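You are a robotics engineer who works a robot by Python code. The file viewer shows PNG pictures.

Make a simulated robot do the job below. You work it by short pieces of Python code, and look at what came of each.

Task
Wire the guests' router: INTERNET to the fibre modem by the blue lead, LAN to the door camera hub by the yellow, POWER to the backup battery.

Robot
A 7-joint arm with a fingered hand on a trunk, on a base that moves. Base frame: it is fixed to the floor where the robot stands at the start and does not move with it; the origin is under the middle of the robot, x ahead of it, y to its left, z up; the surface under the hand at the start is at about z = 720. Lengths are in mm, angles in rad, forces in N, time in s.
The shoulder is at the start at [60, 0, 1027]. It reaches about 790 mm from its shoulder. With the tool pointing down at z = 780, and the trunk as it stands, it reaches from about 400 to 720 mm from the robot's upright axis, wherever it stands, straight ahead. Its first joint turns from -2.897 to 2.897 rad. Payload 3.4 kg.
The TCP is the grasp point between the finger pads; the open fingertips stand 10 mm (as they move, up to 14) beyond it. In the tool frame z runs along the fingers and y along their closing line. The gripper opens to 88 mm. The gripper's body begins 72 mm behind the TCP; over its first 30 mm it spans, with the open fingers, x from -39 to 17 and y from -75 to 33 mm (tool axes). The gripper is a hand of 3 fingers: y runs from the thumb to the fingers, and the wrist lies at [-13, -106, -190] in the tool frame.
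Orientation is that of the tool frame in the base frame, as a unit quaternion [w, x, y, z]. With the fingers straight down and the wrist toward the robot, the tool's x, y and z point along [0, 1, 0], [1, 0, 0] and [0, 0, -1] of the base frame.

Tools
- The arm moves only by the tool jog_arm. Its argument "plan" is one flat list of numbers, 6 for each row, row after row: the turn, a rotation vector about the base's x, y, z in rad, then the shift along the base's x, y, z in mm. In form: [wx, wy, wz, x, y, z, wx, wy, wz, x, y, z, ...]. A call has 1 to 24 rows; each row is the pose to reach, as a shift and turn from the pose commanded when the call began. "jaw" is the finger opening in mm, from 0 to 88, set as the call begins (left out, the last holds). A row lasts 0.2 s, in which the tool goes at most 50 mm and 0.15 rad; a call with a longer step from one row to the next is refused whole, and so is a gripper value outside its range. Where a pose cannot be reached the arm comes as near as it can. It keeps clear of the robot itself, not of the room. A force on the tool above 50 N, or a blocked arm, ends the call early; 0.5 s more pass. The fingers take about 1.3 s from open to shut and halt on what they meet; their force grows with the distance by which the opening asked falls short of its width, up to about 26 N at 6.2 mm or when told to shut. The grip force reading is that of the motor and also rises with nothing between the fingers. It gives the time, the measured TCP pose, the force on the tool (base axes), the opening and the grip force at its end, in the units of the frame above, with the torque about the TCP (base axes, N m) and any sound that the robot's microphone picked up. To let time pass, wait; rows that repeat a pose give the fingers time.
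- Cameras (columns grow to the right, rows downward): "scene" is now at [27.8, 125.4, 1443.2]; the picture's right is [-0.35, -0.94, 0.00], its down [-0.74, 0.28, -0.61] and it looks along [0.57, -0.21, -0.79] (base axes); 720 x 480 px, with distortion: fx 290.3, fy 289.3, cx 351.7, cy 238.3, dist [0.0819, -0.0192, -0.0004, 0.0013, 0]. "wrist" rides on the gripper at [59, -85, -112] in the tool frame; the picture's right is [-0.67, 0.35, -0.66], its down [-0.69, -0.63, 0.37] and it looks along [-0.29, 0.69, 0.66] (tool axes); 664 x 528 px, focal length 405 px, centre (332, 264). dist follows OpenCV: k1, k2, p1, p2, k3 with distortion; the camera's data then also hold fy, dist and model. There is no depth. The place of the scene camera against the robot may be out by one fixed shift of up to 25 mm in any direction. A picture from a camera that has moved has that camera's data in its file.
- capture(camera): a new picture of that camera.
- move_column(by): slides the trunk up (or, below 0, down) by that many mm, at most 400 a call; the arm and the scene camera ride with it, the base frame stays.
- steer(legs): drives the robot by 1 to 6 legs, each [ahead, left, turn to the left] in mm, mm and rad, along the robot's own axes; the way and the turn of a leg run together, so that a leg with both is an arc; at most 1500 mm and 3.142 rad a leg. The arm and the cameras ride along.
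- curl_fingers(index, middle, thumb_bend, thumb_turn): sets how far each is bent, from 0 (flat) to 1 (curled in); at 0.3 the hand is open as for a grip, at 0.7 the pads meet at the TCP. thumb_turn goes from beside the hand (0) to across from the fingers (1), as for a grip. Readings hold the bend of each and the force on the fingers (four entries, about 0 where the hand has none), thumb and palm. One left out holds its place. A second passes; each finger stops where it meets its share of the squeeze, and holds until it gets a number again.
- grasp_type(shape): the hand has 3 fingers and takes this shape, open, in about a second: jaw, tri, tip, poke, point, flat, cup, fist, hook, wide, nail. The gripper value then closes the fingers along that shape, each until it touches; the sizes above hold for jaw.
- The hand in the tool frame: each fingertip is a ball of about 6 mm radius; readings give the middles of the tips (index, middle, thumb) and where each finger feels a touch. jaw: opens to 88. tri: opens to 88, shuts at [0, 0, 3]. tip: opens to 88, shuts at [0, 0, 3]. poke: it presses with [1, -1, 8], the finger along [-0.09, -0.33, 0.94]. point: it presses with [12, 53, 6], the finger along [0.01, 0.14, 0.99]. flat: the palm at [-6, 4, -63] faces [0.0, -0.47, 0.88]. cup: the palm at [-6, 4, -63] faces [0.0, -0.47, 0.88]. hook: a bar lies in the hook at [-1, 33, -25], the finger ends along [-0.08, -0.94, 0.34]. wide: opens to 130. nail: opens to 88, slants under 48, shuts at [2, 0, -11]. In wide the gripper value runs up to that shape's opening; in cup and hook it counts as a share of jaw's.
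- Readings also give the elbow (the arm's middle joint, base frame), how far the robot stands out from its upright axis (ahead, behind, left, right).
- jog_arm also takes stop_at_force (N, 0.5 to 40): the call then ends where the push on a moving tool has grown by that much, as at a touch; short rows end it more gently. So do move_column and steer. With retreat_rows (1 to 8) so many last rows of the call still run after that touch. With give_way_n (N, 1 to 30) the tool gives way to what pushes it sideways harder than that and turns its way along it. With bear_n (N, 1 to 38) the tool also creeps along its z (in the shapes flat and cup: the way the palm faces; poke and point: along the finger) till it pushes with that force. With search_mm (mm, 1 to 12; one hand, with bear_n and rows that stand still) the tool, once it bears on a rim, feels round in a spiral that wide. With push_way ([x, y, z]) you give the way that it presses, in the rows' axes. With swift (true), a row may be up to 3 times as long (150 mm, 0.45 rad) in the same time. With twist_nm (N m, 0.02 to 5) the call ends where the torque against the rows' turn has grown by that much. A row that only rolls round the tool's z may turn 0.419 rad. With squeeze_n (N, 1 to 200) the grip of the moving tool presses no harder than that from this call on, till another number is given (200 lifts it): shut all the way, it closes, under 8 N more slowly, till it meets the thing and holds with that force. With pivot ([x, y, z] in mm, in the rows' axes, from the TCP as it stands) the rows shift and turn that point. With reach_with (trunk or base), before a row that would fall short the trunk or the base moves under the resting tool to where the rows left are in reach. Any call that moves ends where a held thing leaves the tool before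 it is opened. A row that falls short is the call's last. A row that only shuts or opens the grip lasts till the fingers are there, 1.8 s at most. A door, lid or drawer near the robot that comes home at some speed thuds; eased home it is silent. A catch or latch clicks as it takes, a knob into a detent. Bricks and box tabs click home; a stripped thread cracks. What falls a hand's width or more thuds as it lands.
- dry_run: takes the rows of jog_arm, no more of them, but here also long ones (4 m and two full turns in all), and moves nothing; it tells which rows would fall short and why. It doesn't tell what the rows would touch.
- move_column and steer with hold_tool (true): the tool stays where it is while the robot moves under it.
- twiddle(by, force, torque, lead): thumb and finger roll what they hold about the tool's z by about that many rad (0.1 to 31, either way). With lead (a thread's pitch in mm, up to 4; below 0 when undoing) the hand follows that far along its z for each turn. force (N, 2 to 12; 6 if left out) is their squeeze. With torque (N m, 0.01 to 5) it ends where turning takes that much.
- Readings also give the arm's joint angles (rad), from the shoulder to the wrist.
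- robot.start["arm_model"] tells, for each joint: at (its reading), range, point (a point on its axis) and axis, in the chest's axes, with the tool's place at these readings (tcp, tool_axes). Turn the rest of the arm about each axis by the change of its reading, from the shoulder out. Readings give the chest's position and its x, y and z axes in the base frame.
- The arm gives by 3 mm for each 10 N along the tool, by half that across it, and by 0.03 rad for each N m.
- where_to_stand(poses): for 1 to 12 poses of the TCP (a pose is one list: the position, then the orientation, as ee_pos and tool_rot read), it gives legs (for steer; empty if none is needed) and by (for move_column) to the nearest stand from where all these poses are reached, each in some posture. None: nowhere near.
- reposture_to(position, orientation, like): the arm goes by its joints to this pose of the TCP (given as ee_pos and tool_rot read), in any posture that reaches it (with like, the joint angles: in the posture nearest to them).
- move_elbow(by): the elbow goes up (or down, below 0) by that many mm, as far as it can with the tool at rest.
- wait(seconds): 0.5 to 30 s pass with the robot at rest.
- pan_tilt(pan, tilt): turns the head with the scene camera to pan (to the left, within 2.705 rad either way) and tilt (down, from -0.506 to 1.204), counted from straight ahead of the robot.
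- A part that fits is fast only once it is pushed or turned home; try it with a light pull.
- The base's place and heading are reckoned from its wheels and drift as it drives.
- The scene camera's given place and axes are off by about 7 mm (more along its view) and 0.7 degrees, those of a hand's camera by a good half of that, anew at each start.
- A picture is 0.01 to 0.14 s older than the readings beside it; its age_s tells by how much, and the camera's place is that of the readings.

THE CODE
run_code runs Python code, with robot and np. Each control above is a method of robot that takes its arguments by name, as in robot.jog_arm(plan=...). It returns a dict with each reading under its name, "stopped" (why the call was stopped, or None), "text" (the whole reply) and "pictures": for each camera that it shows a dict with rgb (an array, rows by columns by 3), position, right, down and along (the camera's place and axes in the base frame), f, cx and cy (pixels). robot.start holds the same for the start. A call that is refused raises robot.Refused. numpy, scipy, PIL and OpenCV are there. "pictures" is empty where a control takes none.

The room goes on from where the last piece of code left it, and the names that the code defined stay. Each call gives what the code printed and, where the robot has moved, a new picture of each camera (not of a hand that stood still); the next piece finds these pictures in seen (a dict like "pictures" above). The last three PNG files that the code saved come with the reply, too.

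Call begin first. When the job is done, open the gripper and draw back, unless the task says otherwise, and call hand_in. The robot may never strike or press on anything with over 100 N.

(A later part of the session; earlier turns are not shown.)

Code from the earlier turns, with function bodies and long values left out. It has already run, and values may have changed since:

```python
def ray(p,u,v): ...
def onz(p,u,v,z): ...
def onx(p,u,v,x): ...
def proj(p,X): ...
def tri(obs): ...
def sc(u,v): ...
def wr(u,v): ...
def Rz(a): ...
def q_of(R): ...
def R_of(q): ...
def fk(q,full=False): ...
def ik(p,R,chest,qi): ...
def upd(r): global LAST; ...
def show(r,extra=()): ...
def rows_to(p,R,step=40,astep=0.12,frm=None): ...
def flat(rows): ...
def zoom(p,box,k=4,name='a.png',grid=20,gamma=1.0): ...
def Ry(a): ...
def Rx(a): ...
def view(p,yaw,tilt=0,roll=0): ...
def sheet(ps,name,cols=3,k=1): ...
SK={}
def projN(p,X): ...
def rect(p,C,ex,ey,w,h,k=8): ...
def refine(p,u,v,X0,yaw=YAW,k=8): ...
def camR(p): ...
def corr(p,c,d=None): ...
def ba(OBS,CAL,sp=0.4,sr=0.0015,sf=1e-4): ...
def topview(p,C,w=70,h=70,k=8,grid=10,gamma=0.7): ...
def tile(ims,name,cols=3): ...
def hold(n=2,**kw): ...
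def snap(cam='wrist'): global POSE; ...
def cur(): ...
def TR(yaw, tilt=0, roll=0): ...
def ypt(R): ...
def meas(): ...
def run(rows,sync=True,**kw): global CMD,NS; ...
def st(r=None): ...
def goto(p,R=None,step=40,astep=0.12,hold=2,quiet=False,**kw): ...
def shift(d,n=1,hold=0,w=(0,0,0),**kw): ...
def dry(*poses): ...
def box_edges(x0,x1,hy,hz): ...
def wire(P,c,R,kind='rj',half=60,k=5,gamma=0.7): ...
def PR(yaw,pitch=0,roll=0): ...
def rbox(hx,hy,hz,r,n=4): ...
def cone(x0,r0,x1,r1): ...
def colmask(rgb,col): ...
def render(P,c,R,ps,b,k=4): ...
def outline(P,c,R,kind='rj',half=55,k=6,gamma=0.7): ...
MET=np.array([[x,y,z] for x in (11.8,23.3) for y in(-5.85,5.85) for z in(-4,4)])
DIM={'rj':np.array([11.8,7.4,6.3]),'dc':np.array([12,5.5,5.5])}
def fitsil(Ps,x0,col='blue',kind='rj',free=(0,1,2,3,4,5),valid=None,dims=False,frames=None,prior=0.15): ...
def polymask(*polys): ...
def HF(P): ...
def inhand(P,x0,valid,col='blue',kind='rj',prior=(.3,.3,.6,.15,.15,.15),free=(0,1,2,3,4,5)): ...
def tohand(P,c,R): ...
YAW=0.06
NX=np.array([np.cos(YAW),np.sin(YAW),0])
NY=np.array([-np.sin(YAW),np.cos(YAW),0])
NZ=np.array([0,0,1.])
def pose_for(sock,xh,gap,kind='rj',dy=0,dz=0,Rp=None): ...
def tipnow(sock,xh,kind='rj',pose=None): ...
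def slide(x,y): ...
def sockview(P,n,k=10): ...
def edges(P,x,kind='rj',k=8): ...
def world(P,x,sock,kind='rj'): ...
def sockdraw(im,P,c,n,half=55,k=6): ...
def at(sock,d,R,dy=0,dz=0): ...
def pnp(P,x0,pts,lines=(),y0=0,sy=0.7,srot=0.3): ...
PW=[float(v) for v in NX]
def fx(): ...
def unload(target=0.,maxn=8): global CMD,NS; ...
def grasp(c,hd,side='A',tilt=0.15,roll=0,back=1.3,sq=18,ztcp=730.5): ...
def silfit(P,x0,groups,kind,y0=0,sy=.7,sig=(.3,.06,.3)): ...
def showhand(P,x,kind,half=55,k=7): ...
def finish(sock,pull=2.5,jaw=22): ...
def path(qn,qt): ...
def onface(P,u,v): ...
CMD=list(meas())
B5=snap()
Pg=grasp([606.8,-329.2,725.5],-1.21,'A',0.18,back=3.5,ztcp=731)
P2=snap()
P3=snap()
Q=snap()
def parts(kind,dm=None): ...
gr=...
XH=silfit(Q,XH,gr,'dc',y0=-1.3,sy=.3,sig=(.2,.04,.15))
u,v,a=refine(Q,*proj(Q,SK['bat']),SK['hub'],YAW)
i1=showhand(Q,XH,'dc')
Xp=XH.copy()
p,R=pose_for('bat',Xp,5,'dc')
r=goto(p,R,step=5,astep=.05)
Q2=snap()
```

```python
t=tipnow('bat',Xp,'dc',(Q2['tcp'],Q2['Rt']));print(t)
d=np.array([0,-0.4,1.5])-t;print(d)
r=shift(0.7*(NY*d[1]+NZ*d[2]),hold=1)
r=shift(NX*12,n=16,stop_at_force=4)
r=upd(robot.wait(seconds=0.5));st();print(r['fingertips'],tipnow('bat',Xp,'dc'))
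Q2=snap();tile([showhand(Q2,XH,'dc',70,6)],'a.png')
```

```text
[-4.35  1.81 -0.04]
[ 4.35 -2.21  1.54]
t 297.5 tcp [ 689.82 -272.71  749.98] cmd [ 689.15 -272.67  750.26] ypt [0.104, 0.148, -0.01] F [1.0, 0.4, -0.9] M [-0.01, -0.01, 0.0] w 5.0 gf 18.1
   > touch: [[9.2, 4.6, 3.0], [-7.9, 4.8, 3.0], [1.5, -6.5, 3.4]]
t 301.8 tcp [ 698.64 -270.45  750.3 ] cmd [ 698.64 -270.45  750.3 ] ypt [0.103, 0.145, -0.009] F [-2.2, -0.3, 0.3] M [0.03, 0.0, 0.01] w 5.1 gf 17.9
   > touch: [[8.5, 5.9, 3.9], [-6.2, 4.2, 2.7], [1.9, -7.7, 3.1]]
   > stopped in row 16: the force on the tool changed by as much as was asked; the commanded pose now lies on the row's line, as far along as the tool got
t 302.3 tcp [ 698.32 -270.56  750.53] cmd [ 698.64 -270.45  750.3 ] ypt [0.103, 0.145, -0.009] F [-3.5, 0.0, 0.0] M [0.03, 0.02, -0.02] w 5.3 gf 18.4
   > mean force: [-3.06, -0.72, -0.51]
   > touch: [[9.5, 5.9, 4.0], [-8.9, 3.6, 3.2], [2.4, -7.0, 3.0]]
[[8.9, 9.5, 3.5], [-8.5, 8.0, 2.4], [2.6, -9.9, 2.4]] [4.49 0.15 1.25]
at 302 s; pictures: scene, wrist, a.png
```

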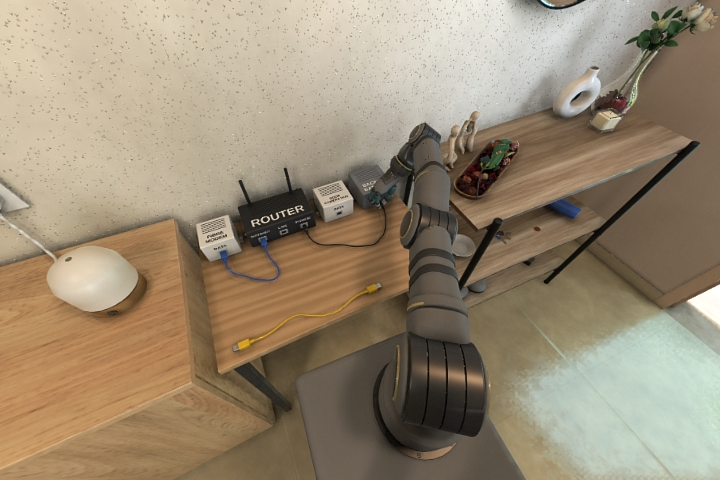

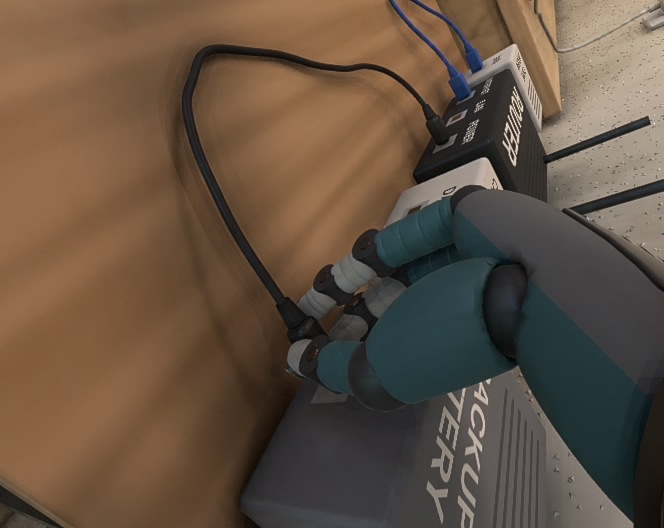

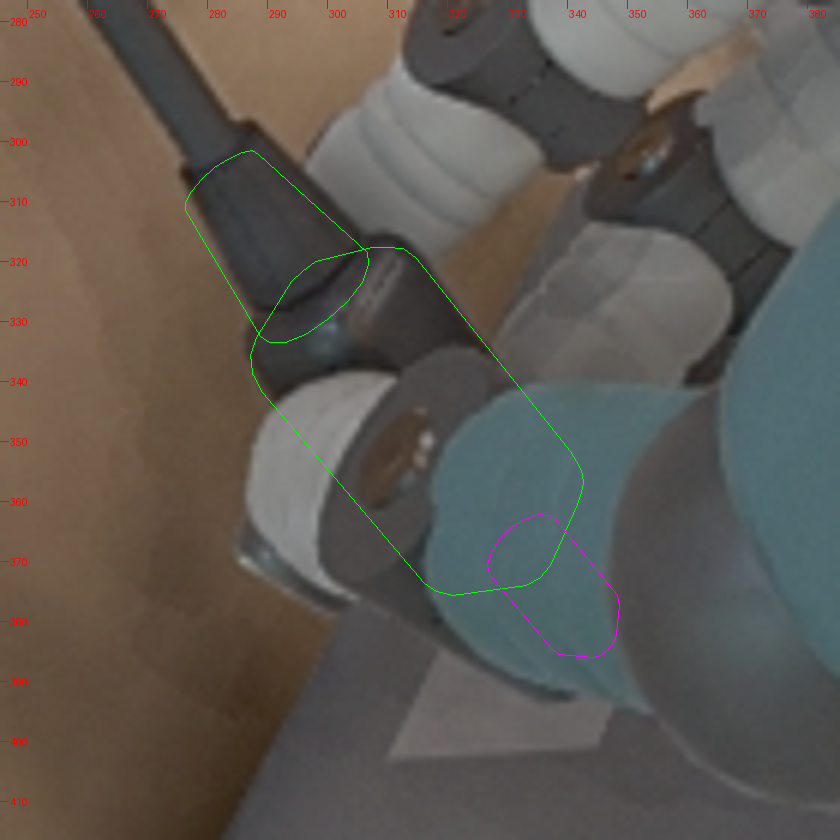

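```python
print(r['joint angles'],r['chest position'])
r=run([np.zeros(6)]*16,bear_n=19,push_way=PW);st();print(r['fingertips'],r['finger forces'],tipnow('bat',Xp,'dc'),r['joint angles'])
Q2=snap();tile([showhand(Q2,XH,'dc',70,6)],'a.png')
```

```text
[0.534, 1.506, 0.284, 0.222, 0.314, 1.676, -2.204] [129.0, -101.2, 969.2]
t 302.8 tcp [ 698.33 -270.67  750.53] cmd [ 698.33 -270.67  750.53] ypt [0.103, 0.145, -0.009] F [-3.3, -1.5, 0.6] M [-0.02, 0.03, -0.01] w 5.5 gf 18.1
   > touch: [[9.8, 5.9, 3.3], [-8.3, 3.2, 3.6], [2.1, -6.8, 3.1]]
   > out of reach, approached as far as the arm can: row 1 (row 1: the arm is stretched; short by 0.0 mm and 0.0 rad)
[[8.9, 9.5, 3.5], [-8.5, 8.0, 2.4], [2.6, -9.9, 2.4]] [10.8, 6.6, 0.0, 0.0, 18.7, 0.0] [4.49 0.04 1.24] [0.534, 1.506, 0.284, 0.222, 0.314, 1.676, -2.204]
at 303 s; pictures: scene, wrist, a.png
```

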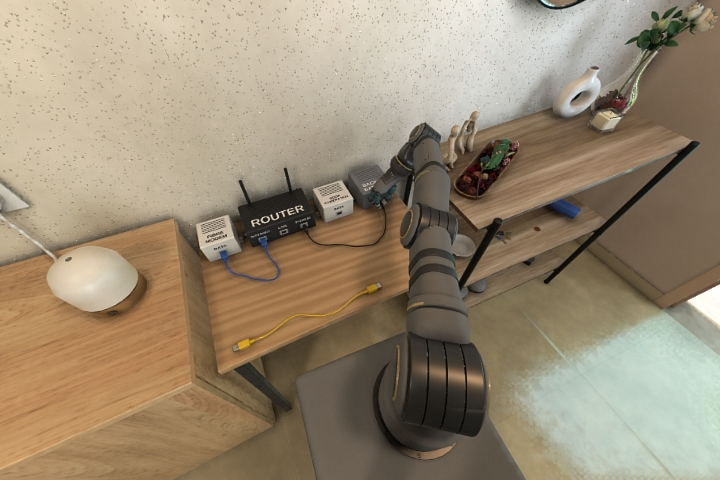

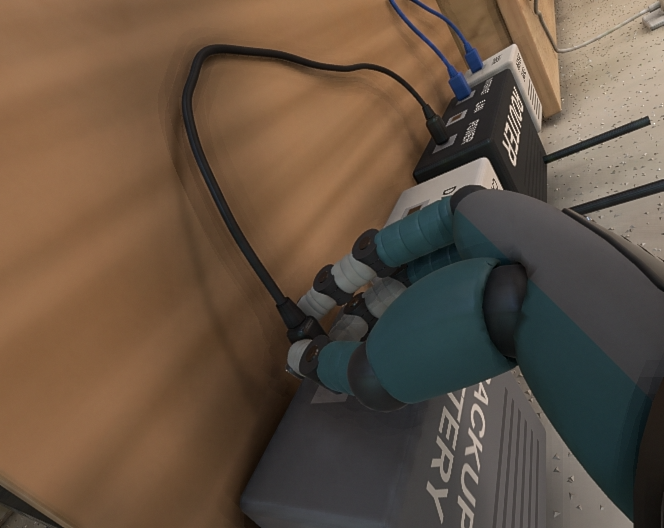

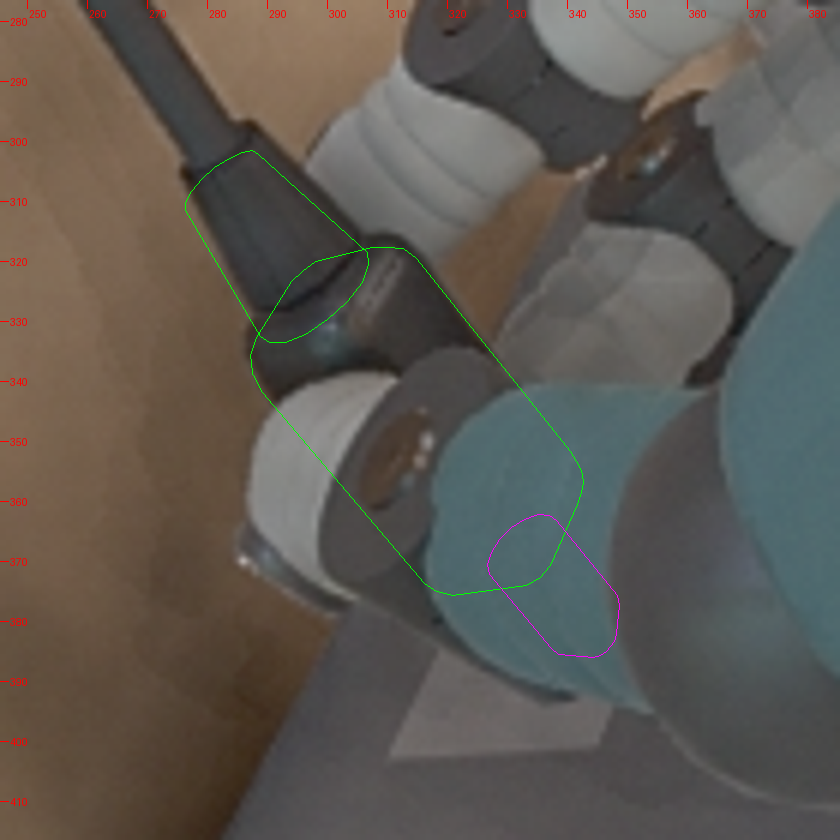

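```python
r=shift(-NX*8,n=6,hold=1)
r=shift(-NX*25,n=5,hold=2)
Q=snap();u,v,a=refine(Q,*proj(Q,SK['bat']),SK['hub'],YAW);print('before',onface(Q,u,v),a);Qb=Q
r=upd(robot.steer(legs=[[15,-70,0]],hold_tool=True));CMD=list(meas());NS=1;st();print(r['joint angles'],r['robot x, y, heading'],r['chest position'])
r=upd(robot.wait(seconds=0.5))
Q=snap();u,v,a=refine(Q,*proj(Q,SK['bat']),SK['hub'],YAW);print('after',onface(Q,u,v),a)
tile([showhand(Q,XH,'dc',55,7),sockview(Qb,'bat'),sockview(Q,'bat'),sockview(Qb,'hub'),sockview(Q,'hub')],'a.png',2)
```

```text
t 304.7 tcp [ 693.83 -269.65  748.63] cmd [ 692.09 -270.4   749.58] ypt [0.105, 0.147, -0.009] F [0.5, 0.4, -0.2] M [-0.01, 0.01, 0.0] w 6.2 gf 18.3
   > touch: [[6.0, 4.3, 3.2], [-6.8, 6.2, 3.3], [-1.7, -7.5, 2.5]]
t 306.2 tcp [ 665.88 -271.43  748.62] cmd [ 666.71 -271.74  749.26] ypt [0.104, 0.148, -0.009] F [-0.9, -0.7, 0.7] M [0.03, 0.04, -0.02] w 5.3 gf 18.4
   > mean force: [-0.24, 0.33, -0.28]
   > touch: [[8.2, 3.7, 3.3], [-7.2, 6.8, 2.8], [0.1, -7.6, 2.7]]
before [ 717.53 -271.3   745.81] 31.4375
t 308.4 tcp [ 665.89 -268.65  749.68] cmd [ 665.89 -268.65  749.68] ypt [0.103, 0.149, -0.009] F [-0.3, 0.4, -0.1] M [-0.01, -0.01, 0.0] w 4.6 gf 18.3
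   > touch: [[6.6, 6.1, 3.3], [-9.0, 3.7, 2.9], [0.0, -7.1, 3.0]]
[0.63, 0.96, 0.326, 1.267, 0.379, 1.185, -2.318] [146.6, -169.0, 0.01] [142.8, -169.6, 968.1]
after [ 717.54 -271.54  745.09] 31.609375
at 309 s; pictures: scene, wrist
```

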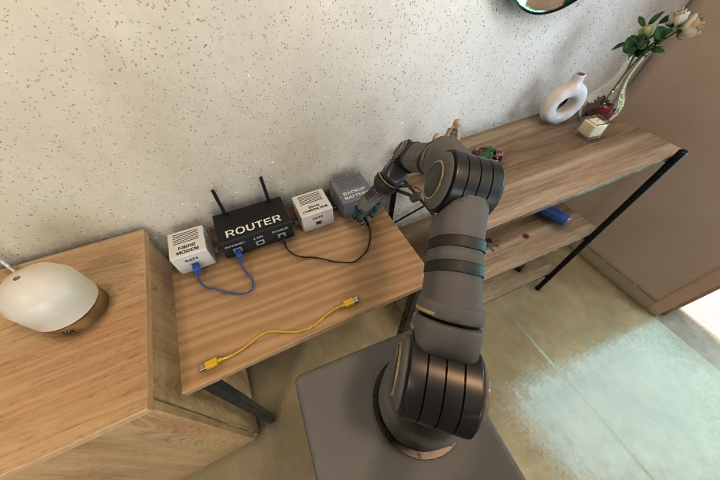

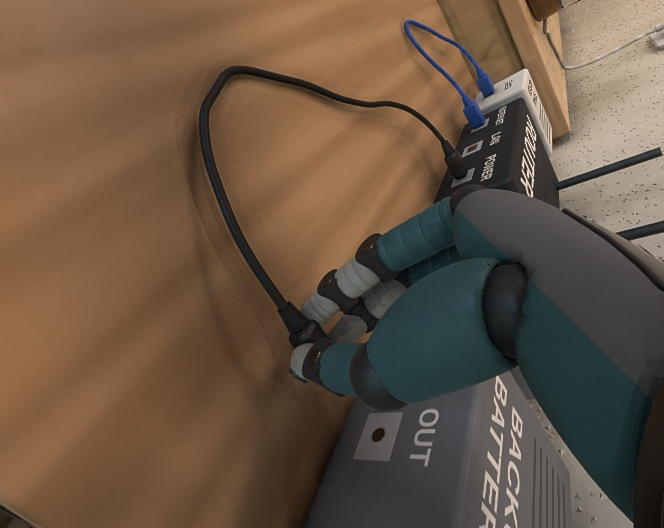

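```python
SK['bat']=np.array([717.5,-271.4,745.4])
p,R=pose_for('bat',Xp,5,'dc')
r=goto(p,R,step=6,astep=.05);Q=snap()
r=shift(NX*14,n=18,stop_at_force=4)
r=upd(robot.wait(seconds=0.5));st();print(r['fingertips'],tipnow('bat',Xp,'dc'))
Q2=snap();tile([showhand(Q,XH,'dc',70,6),showhand(Q2,XH,'dc',70,6)],'a.png')
```

```text
t 310.2 tcp [ 689.04 -270.98  749.49] cmd [ 688.95 -271.42  749.79] ypt [0.105, 0.148, -0.008] F [-0.1, -0.3, 0.1] M [-0.02, 0.0, 0.02] w 4.1 gf 17.8
   > mean force: [0.28, -0.13, -0.56]
   > touch: [[7.2, 4.7, 3.9], [-8.8, 5.0, 3.3], [-1.3, -6.9, 2.9]]
t 313.4 tcp [ 696.02 -270.8   750.74] cmd [ 696.02 -270.8   750.74] ypt [0.103, 0.147, -0.008] F [-1.8, -0.1, -0.2] M [-0.05, 0.0, -0.01] w 4.1 gf 18.1
   > touch: [[7.0, 4.8, 4.0], [-9.2, 5.2, 3.1], [-1.1, -8.0, 2.7]]
   > stopped in row 13: the force on the tool changed by as much as was asked; the commanded pose now lies on the row's line, as far along as the tool got
t 313.9 tcp [ 696.25 -271.08  750.49] cmd [ 696.02 -270.8   750.74] ypt [0.102, 0.147, -0.009] F [0.3, -1.4, -0.2] M [-0.02, -0.01, -0.01] w 5.0 gf 18.7
   > mean force: [-0.89, -0.89, -0.06]
   > touch: [[6.3, 4.2, 3.2], [-7.4, 5.6, 2.9], [-0.7, -8.2, 3.4]]
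[[5.8, 7.2, 3.4], [-6.0, 8.1, 2.3], [-1.2, -10.2, 1.7]] [2.43 0.25 0.45]
at 314 s; pictures: scene, wrist, a.png
```

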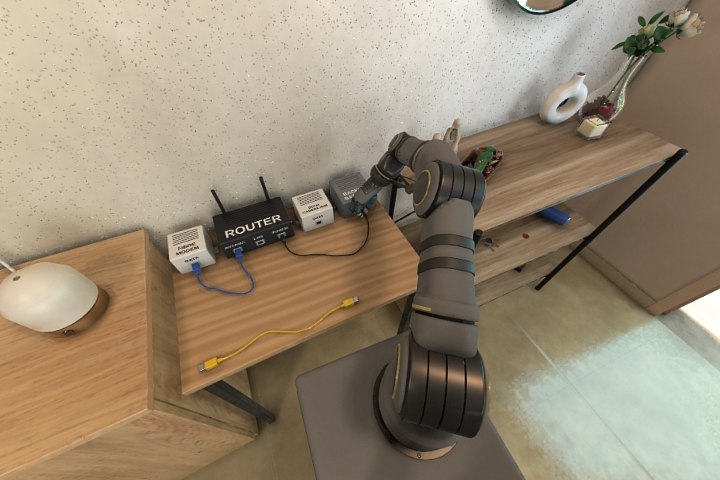

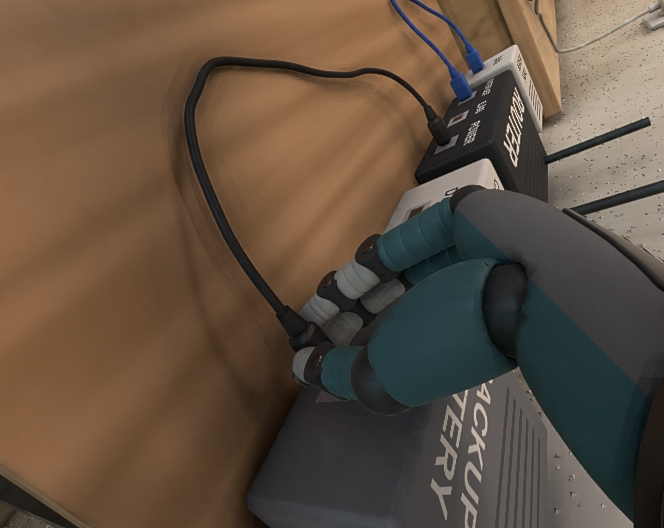

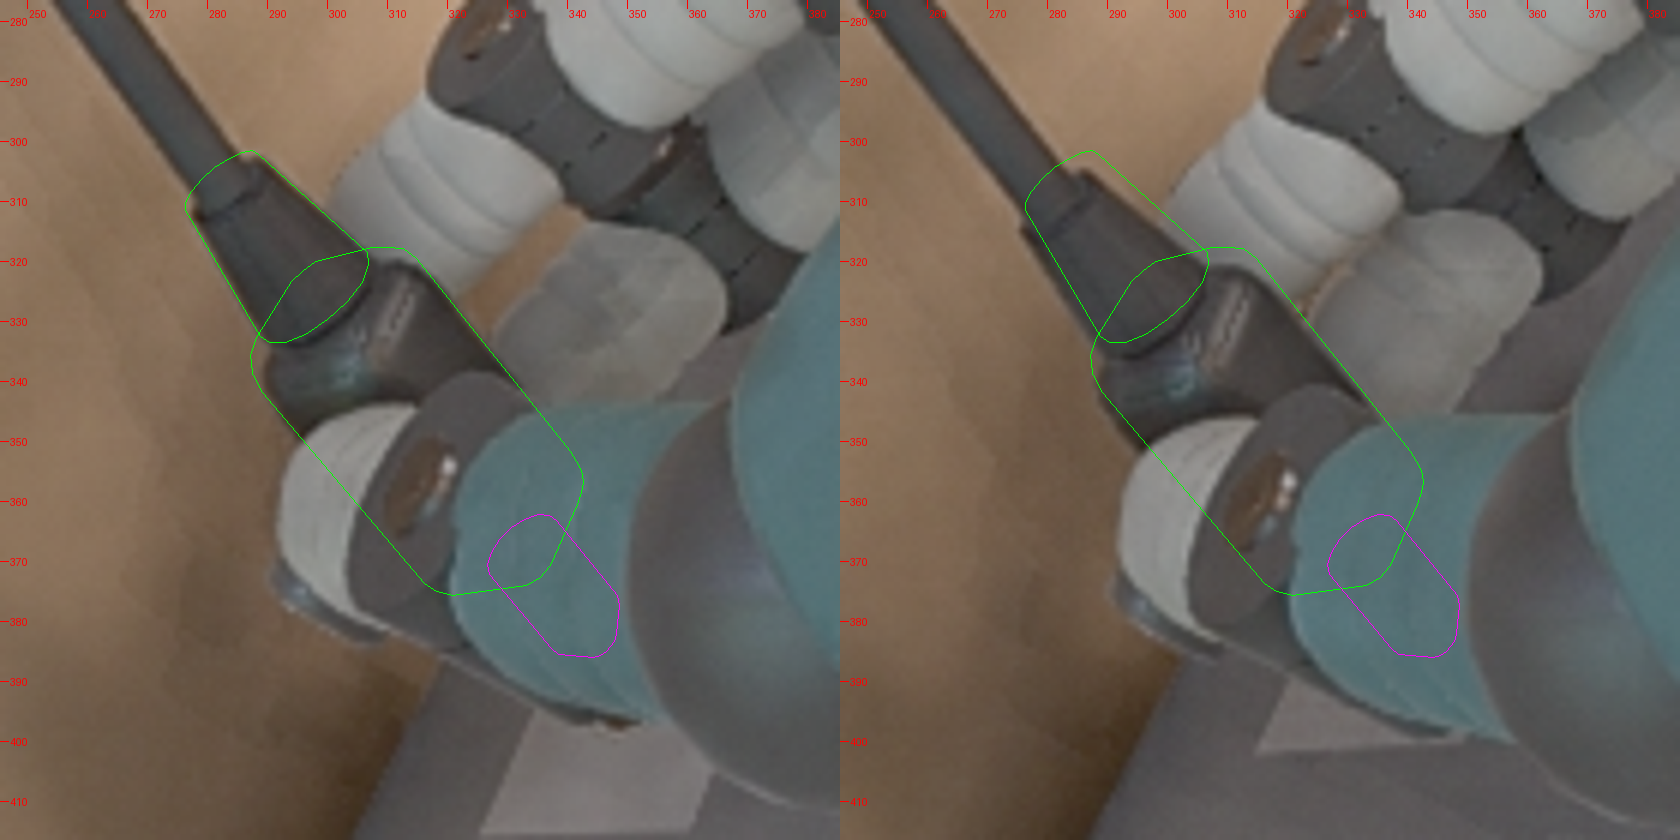

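```python
r=run([np.zeros(6)]*18,bear_n=19,push_way=PW);st();print(r['fingertips'],r['finger forces'],tipnow('bat',Xp,'dc'),r['joint angles'])
Q2=snap();tile([showhand(Q2,XH,'dc',70,6)],'a.png')
```

```text
t 318.0 tcp [ 707.65 -270.12  750.51] cmd [ 707.65 -270.12  750.51] ypt [0.109, 0.135, -0.007] F [-16.5, 0.3, 1.0] M [-0.01, 0.04, -0.06] w 4.5 gf 18.1
   > mean force: [-13.05, -0.54, 0.66]
   > touch: [[9.4, 5.9, 3.9], [-4.7, 5.5, 2.4], [1.8, -6.6, 3.0]]
   > heard: snap
[[9.0, 8.3, 3.7], [-5.5, 8.3, 2.7], [2.0, -10.6, 2.4]] [8.6, 9.4, 0.1, 0.0, 17.2, 0.1] [13.82  0.69  0.2 ] [0.536, 1.155, 0.309, 0.895, 0.346, 1.337, -2.217]
at 318 s; pictures: scene, wrist, a.png
```

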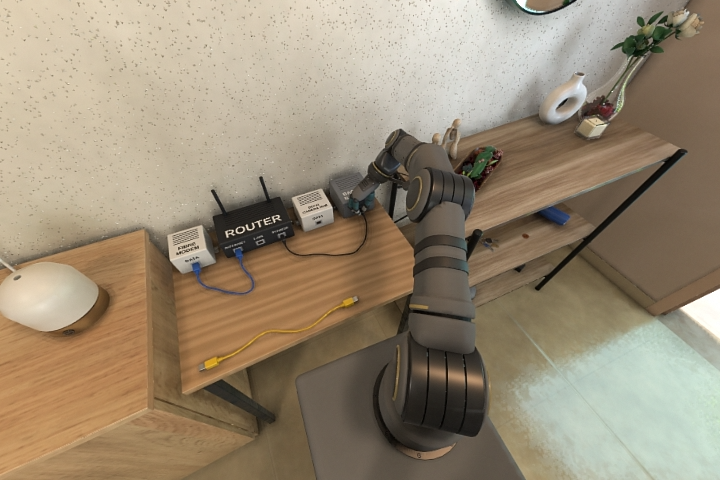

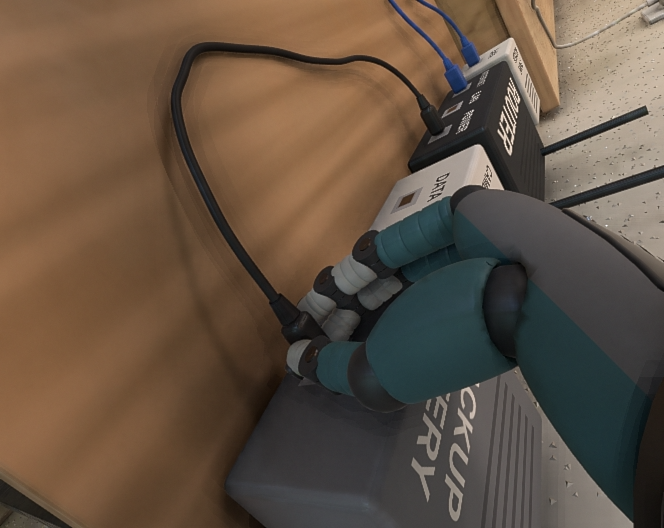

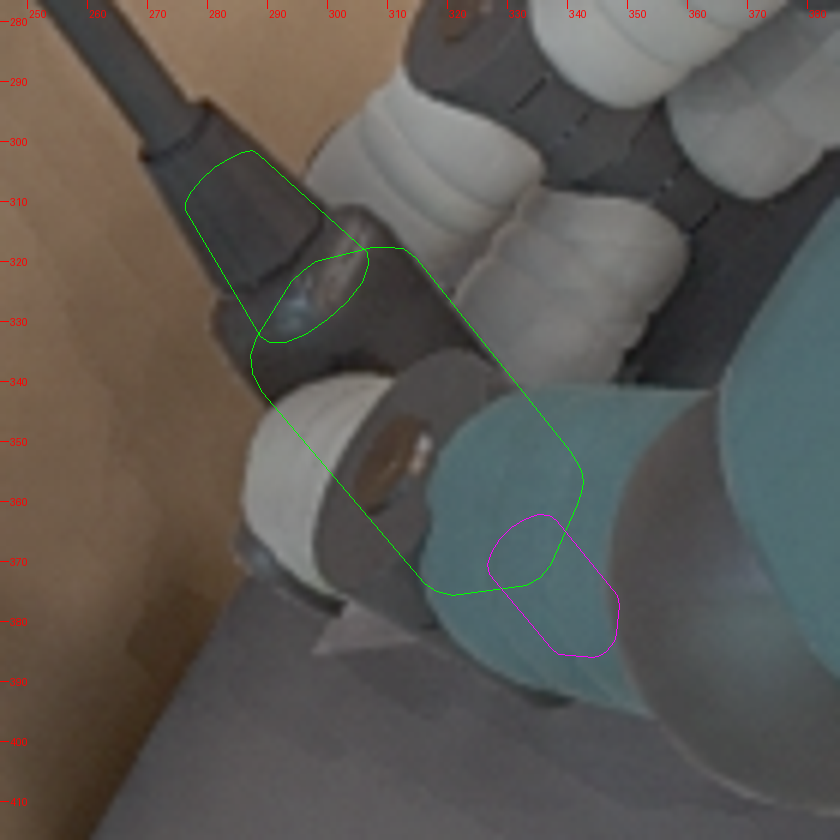

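```python
finish('bat')
r=goto(SK['bat']+[-28,-28,48],TR(-0.1,0.15),step=10);Q3=snap()
c=SK['bat']-12*NX
tile([outline(Q3,c,Rz(YAW),'dc',55,7)],'a.png')
r=goto([640,-230,830],TR(-0.5,0.1),step=20);print(r['joint angles'])
```

```text
F [-16.49  -0.2    1.05] tcp [ 707.68 -270.11  750.43] 
   F [-9.68  1.33  0.62] tcp [ 707.01 -270.78  750.55] 
   F [-1.78  0.99  0.31] tcp [ 705.75 -270.14  749.73] 
   F [2.24 0.83 0.73] tcp [ 703.48 -271.68  748.97] 
t 322.3 tcp [ 703.74 -271.59  748.89] cmd [ 703.55 -271.81  748.74] ypt [0.105, 0.145, -0.008] F [1.4, -0.3, 0.3] M [-0.01, 0.01, -0.07] w 4.4 gf 17.6
   > touch: [[7.7, 5.1, 3.2], [-7.6, 4.3, 3.2], [0.0, -7.0, 2.9]]
t 324.1 tcp [ 703.88 -270.39  749.15] cmd [ 703.55 -271.81  748.74] ypt [0.105, 0.144, -0.008] F [0.0, -0.6, -0.4] M [0.0, -0.01, 0.01] w 21.1 gf 0.0
   > mean force: [0.0, -0.13, 0.3]
t 324.7 tcp [ 700.22 -271.71  748.73] cmd [ 699.56 -272.05  748.74] ypt [0.104, 0.145, -0.008] F [0.2, -0.5, -0.1] M [-0.01, 0.01, -0.04] w 21.1 gf 0.1
t 326.2 tcp [ 678.75 -270.55  791.25] cmd [ 677.98 -272.43  790.91] ypt [0.104, 0.143, -0.009] F [0.5, 0.0, -0.1] M [-0.01, 0.02, 0.02] w 21.1 gf 0.0
   > mean force: [-0.68, -0.08, -0.23]
t 327.5 tcp [ 689.71 -298.03  795.7 ] cmd [ 689.55 -299.06  793.97] ypt [-0.098, 0.152, 0.0] F [-0.6, -0.3, 0.0] M [-0.01, 0.02, 0.02] w 21.1 gf 0.1
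   > mean force: [0.02, -0.01, 0.21]
t 329.0 tcp [ 639.6  -230.44  830.27] cmd [ 639.92 -230.09  830.05] ypt [-0.504, 0.1, -0.001] F [0.3, -0.6, -0.6] M [-0.03, 0.0, 0.04] w 21.1 gf 0.1
   > mean force: [-0.18, 0.9, -0.29]
[0.689, 0.475, 0.367, 1.794, 0.651, 0.827, -1.906]
at 329 s; pictures: scene, wrist, a.png
```

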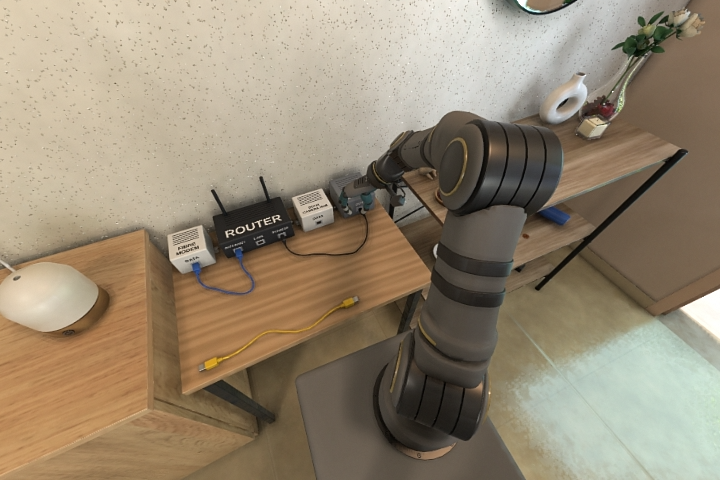

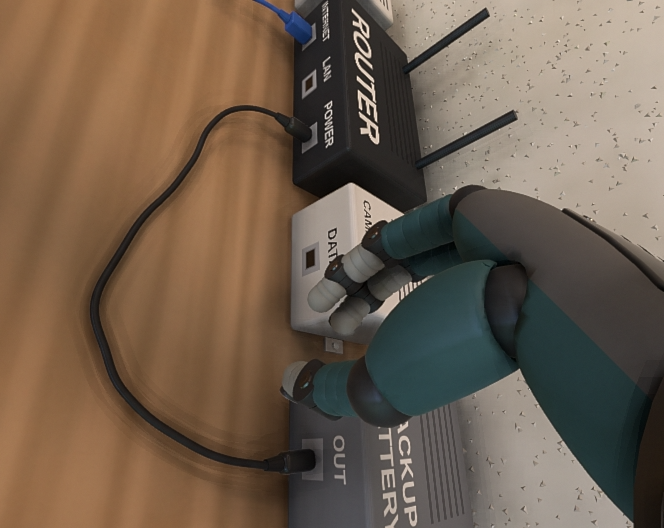

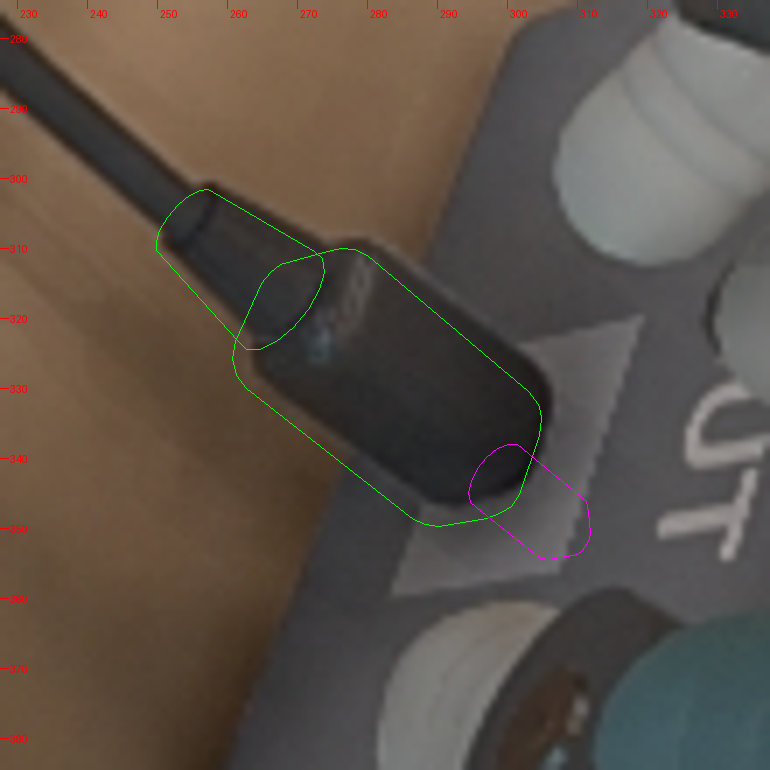

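```python
r=goto([630,-200,850],TR(-1.0,0.1),step=20,quiet=True)
r=upd(robot.move_column(by=60))
r=upd(robot.steer(legs=[[-125,60,0]]));CMD=list(meas());NS=1;st();print(r['joint angles'],r['robot x, y, heading'],r['chest position'])
r=hold(2,jaw=23)
r=goto([480,-150,785],TR(-0.9,0.15),step=20);Pa=snap();print(r['joint angles'])
r=goto([470,-150,775],TR(-1.5,0.15),step=20);Pb=snap();print(r['joint angles'])
tile([topview(P,[455,-135,732.5],80,80,8) for P in (Pa,Pb)],'a.png')
```

```text
t 333.5 tcp [ 505.47 -140.57  911.69] cmd [ 505.47 -140.57  911.69] ypt [-0.993, 0.1, -0.0] F [0.5, -0.5, -1.1] M [0.01, 0.04, 0.0] w 21.1 gf 0.1
[0.578, 0.209, 0.354, 2.073, 0.778, 0.468, -1.487] [15.4, -111.3, 0.008] [18.0, -110.8, 1026.7]
t 336.1 tcp [ 480.8  -149.04  784.15] cmd [ 480.4  -149.52  784.58] ypt [-0.907, 0.149, -0.004] F [-0.3, 0.3, -0.2] M [-0.01, 0.01, 0.01] w 21.1 gf 0.1
   > mean force: [0.13, -0.2, -0.3]
[1.049, 0.693, 0.801, 2.187, 1.286, 0.042, -2.468]
t 337.7 tcp [ 469.5  -150.91  776.47] cmd [ 469.83 -150.3   775.49] ypt [-1.501, 0.15, 0.004] F [0.9, 0.5, -0.8] M [0.02, -0.02, 0.03] w 21.1 gf 0.1
   > mean force: [0.04, -0.31, -0.08]
[1.3, 1.131, 1.201, 2.332, 0.855, -0.827, -1.824]
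at 338 s; pictures: scene, wrist, a.png
```

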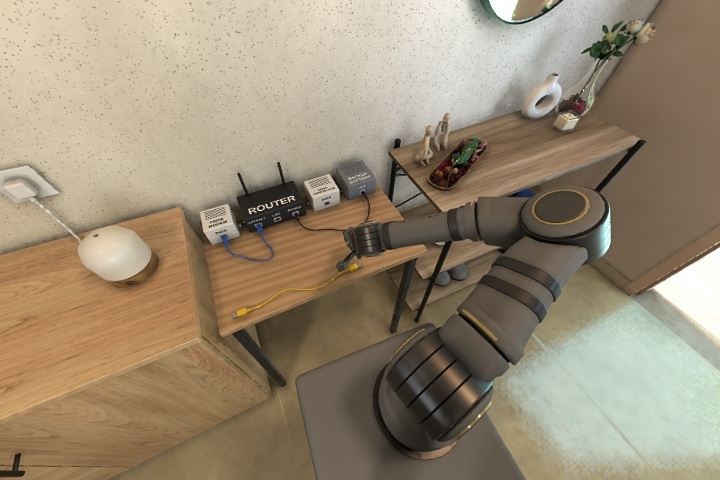

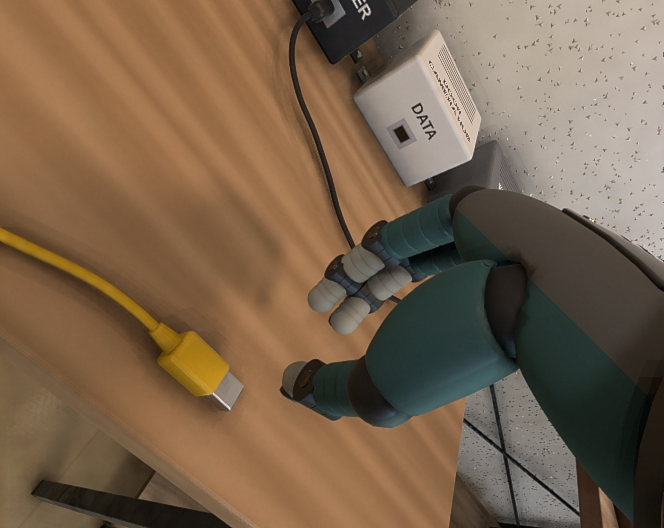

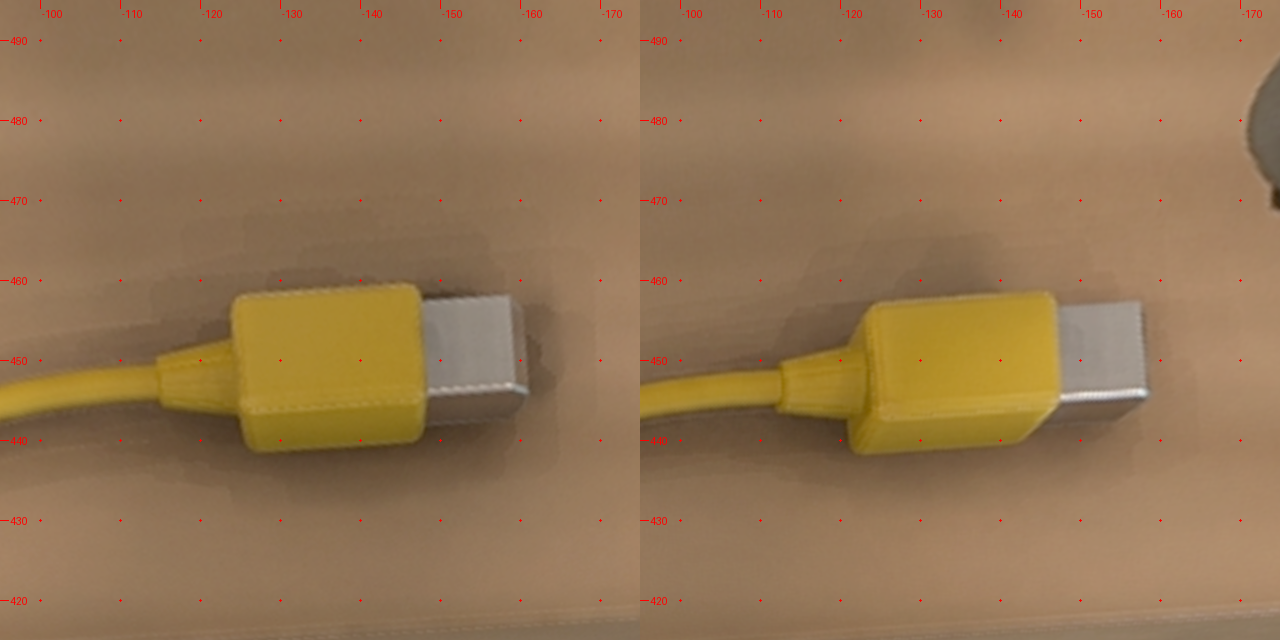

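```python
Pg=grasp([451.1,-135.6,726.5],-1.51,'A',0.17,back=4.5,ztcp=731)
P2=snap()
r=shift([0,0,25],n=5,hold=2);print(r['fingertips'],r['finger forces'],r['joint angles'])
P3=snap()
tile([zoom(P,(260,285,380,415),5,None,10,.7) for P in (Pg,P2,P3)],'a.png')
print(dry(([500,-135,758],TR(-1.3,.17)),([540,-135,758],TR(-0.7,.17)),([540,-135,758],TR(0,.17))))
```

```text
t 341.6 tcp [ 450.93 -130.02  731.24] cmd [ 450.8 -130.6  731. ] ypt [-1.509, 0.168, -0.003] F [-0.3, -0.4, 2.0] M [-0.02, -0.04, -0.01] w 21.3 gf 0.1
   > mean force: [0.09, -0.01, 0.79]
   > touch: [[10.1, 18.1, 9.9], -, -]
t 343.2 tcp [ 450.79 -130.03  730.95] cmd [ 450.8 -130.6  731. ] ypt [-1.509, 0.168, -0.004] F [0.4, -0.2, 1.0] M [-0.01, 0.01, 0.02] w 9.0 gf 12.5
   > mean force: [0.34, 0.0, 1.94]
   > touch: [[5.6, 8.1, 3.6], [-6.9, 6.9, 2.9], [-1.2, -7.2, 3.3]]
[[9.0, 9.8, 3.1], [-8.0, 9.7, 2.9], [1.4, -10.4, 2.6]] [6.1, 8.4, 0.1, 0.1, 13.4, 0.0]
t 344.9 tcp [ 450.25 -131.84  755.8 ] cmd [ 450.69 -130.85  755.96] ypt [-1.509, 0.169, -0.001] F [-1.2, 0.7, 0.4] M [0.02, -0.01, -0.01] w 8.0 gf 12.5
   > mean force: [-0.3, 0.0, 0.0]
   > touch: [[6.0, 8.0, 3.7], [-7.1, 6.7, 4.0], [0.4, -7.3, 2.9]]
[[9.0, 9.8, 3.1], [-6.6, 10.2, 3.8], [1.9, -10.5, 1.3]] [6.1, 8.9, 0.0, 0.0, 12.9, 0.0] [1.239, 1.192, 1.145, 2.389, 0.735, -0.941, -1.709]
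every row is in reach
fingertips at the last pose, as now bent (base frame): [[533.0, -125.0, 753.0], [547.0, -125.0, 755.0], [539.0, -146.0, 756.0]]
at 345 s; pictures: scene, wrist, a.png
```

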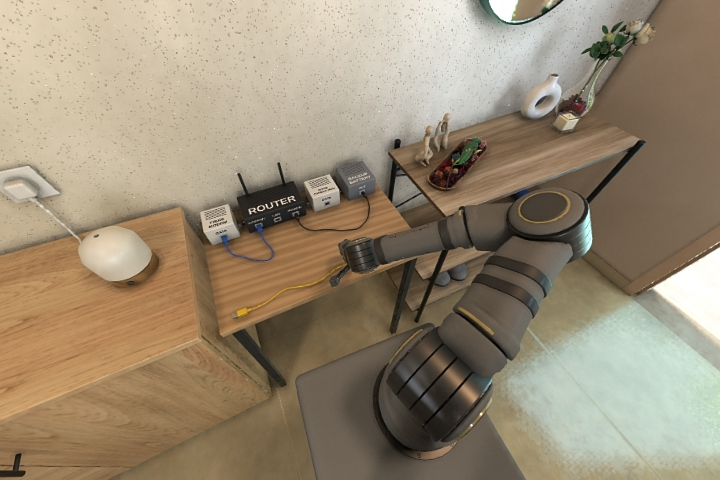

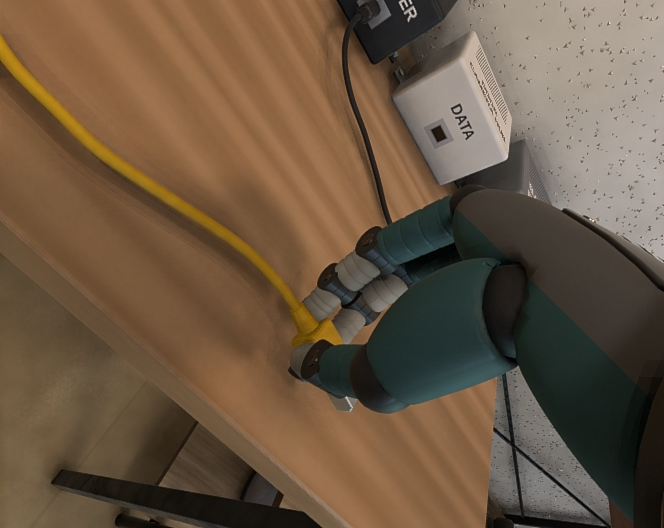

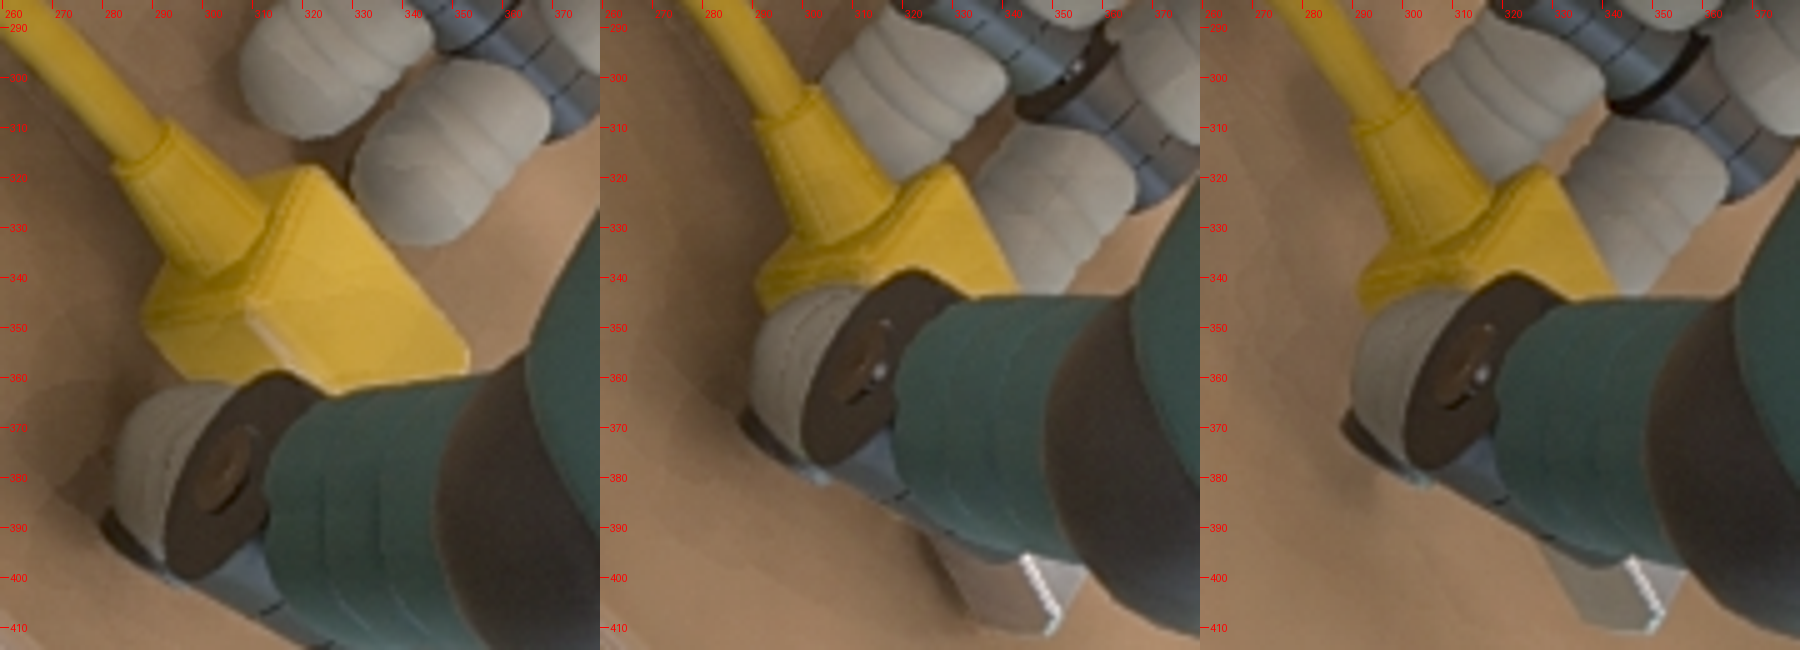

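```python
r=goto([500,-130,758],TR(-1.3,.17),step=8,astep=.07,quiet=True);print(r['joint angles'])
r=goto([540,-130,758],TR(-0.7,.17),step=8,astep=.07,quiet=True);print(r['joint angles'])
r=goto([540,-135,758],TR(0.1,.17),step=8,astep=.07);print(r['joint angles'],r['elbow'])
Sx=snap('scene');zoom(Sx,(190,150,430,350),5,'a.png',20)
```

```text
[1.157, 1.15, 1.108, 2.194, 0.845, -0.677, -1.969]
[0.552, 0.775, 0.358, 1.869, 1.138, 0.325, -2.316]
t 352.1 tcp [ 540.67 -134.25  757.71] cmd [ 540.11 -134.87  757.95] ypt [0.099, 0.172, 0.003] F [0.1, -0.2, -0.5] M [0.0, 0.0, -0.01] w 9.1 gf 12.5
   > mean force: [-0.38, -0.05, 0.18]
   > touch: [[6.4, 6.9, 3.5], [-8.8, 6.2, 3.1], [-0.2, -7.6, 3.6]]
[0.443, 0.967, 0.213, 1.433, 0.592, 0.974, -2.424] [292.1, -203.2, 1148.3]
at 352 s; pictures: scene, wrist, a.png
```

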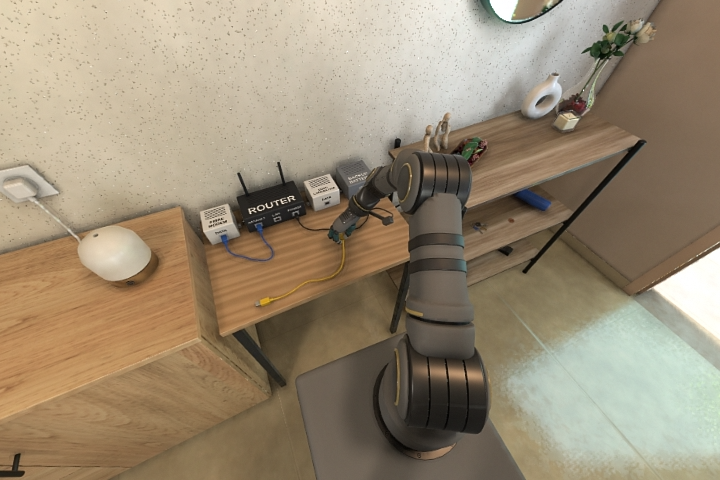

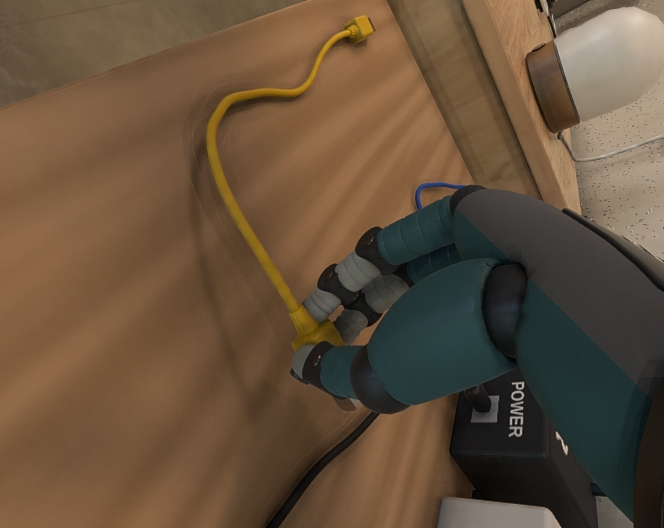

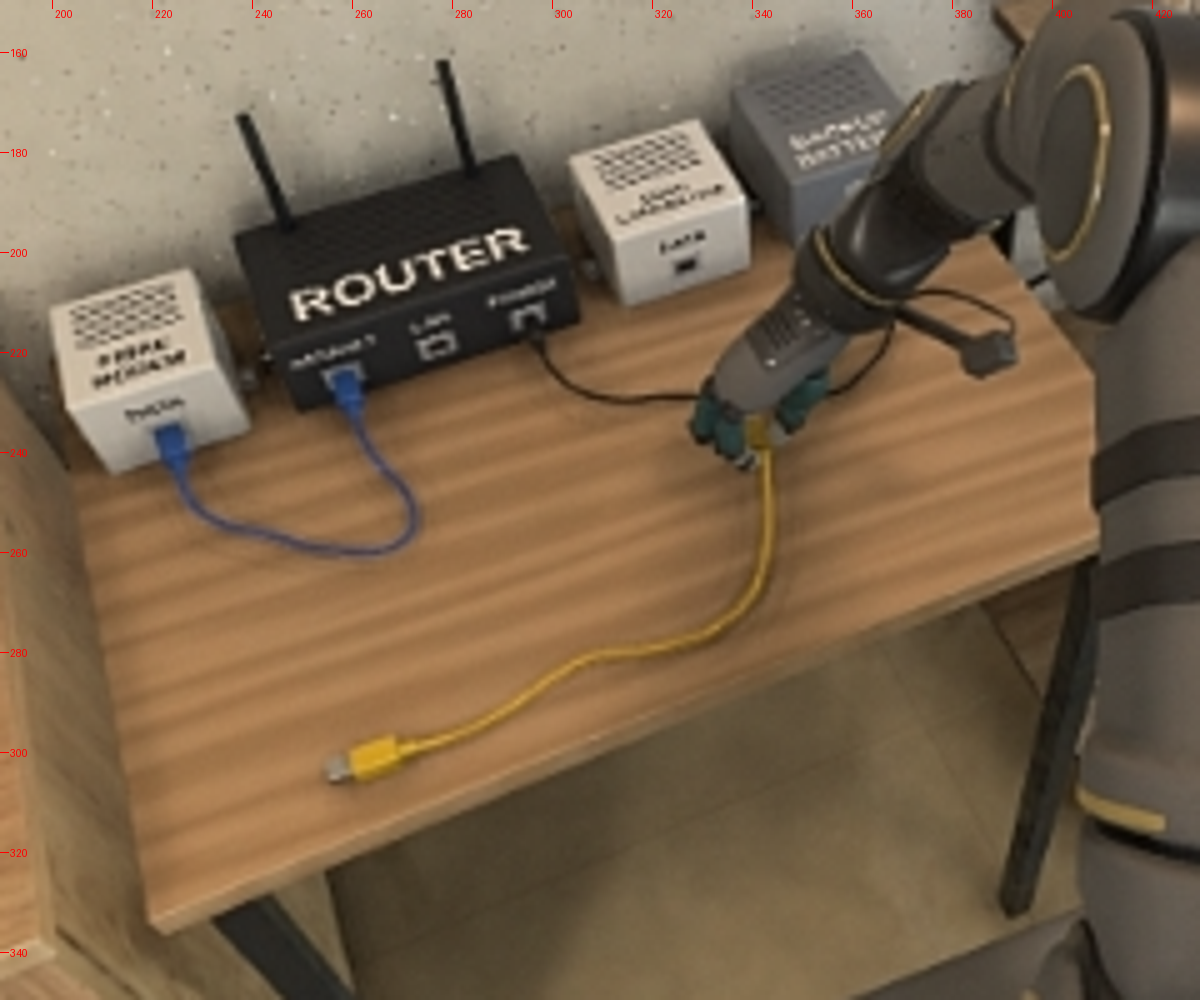

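```python
r=upd(robot.steer(legs=[[112,5,0]],hold_tool=True));CMD=list(meas());NS=1;st();print(r['joint angles'],r['robot x, y, heading'],r['chest position'])
XH=np.array([6,0,-6,-.22,-.15,-.05])
p,R=pose_for('hub',XH,30)
r=goto([600,-140,760],R,step=8,astep=.06,quiet=True)
r=goto(p,R,step=8,astep=.06);r=upd(robot.wait(seconds=1));print(r['fingertips'],r['finger forces'],r['joint angles'])
Q=snap();tile([zoom(Q,(270,290,390,430),8,None,10,.7),sockview(Q,'hub')],'a.png')
```

```text
t 354.8 tcp [ 540.86 -134.8   757.92] cmd [ 540.86 -134.8   757.92] ypt [0.099, 0.173, 0.003] F [0.1, -1.1, -0.5] M [0.01, 0.0, -0.01] w 9.1 gf 12.2
   > touch: [[4.9, 7.2, 2.9], [-8.3, 7.1, 2.8], [-1.8, -6.8, 1.8]]
[0.614, 0.707, 0.246, 1.972, 0.691, 0.808, -2.698] [130.5, -106.6, 0.009] [131.6, -106.0, 1027.5]
t 359.0 tcp [ 648.04 -147.18  749.23] cmd [ 649.3  -146.62  749.33] ypt [0.271, 0.16, 0.019] F [-0.1, 0.6, 0.4] M [0.01, 0.01, -0.02] w 8.7 gf 12.6
   > mean force: [0.72, 0.44, 0.02]
   > touch: [[3.7, 7.0, 3.0], [-6.7, 7.6, 3.8], [-0.9, -7.0, 2.0]]
[[5.5, 9.5, 3.1], [-8.0, 11.6, 2.7], [-1.8, -11.3, 2.8]] [8.1, 8.5, 0.1, 0.1, 12.2, 0.0] [0.449, 1.07, 0.199, 1.272, 0.496, 1.143, -2.505]
at 360 s; pictures: scene, wrist, a.png
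```

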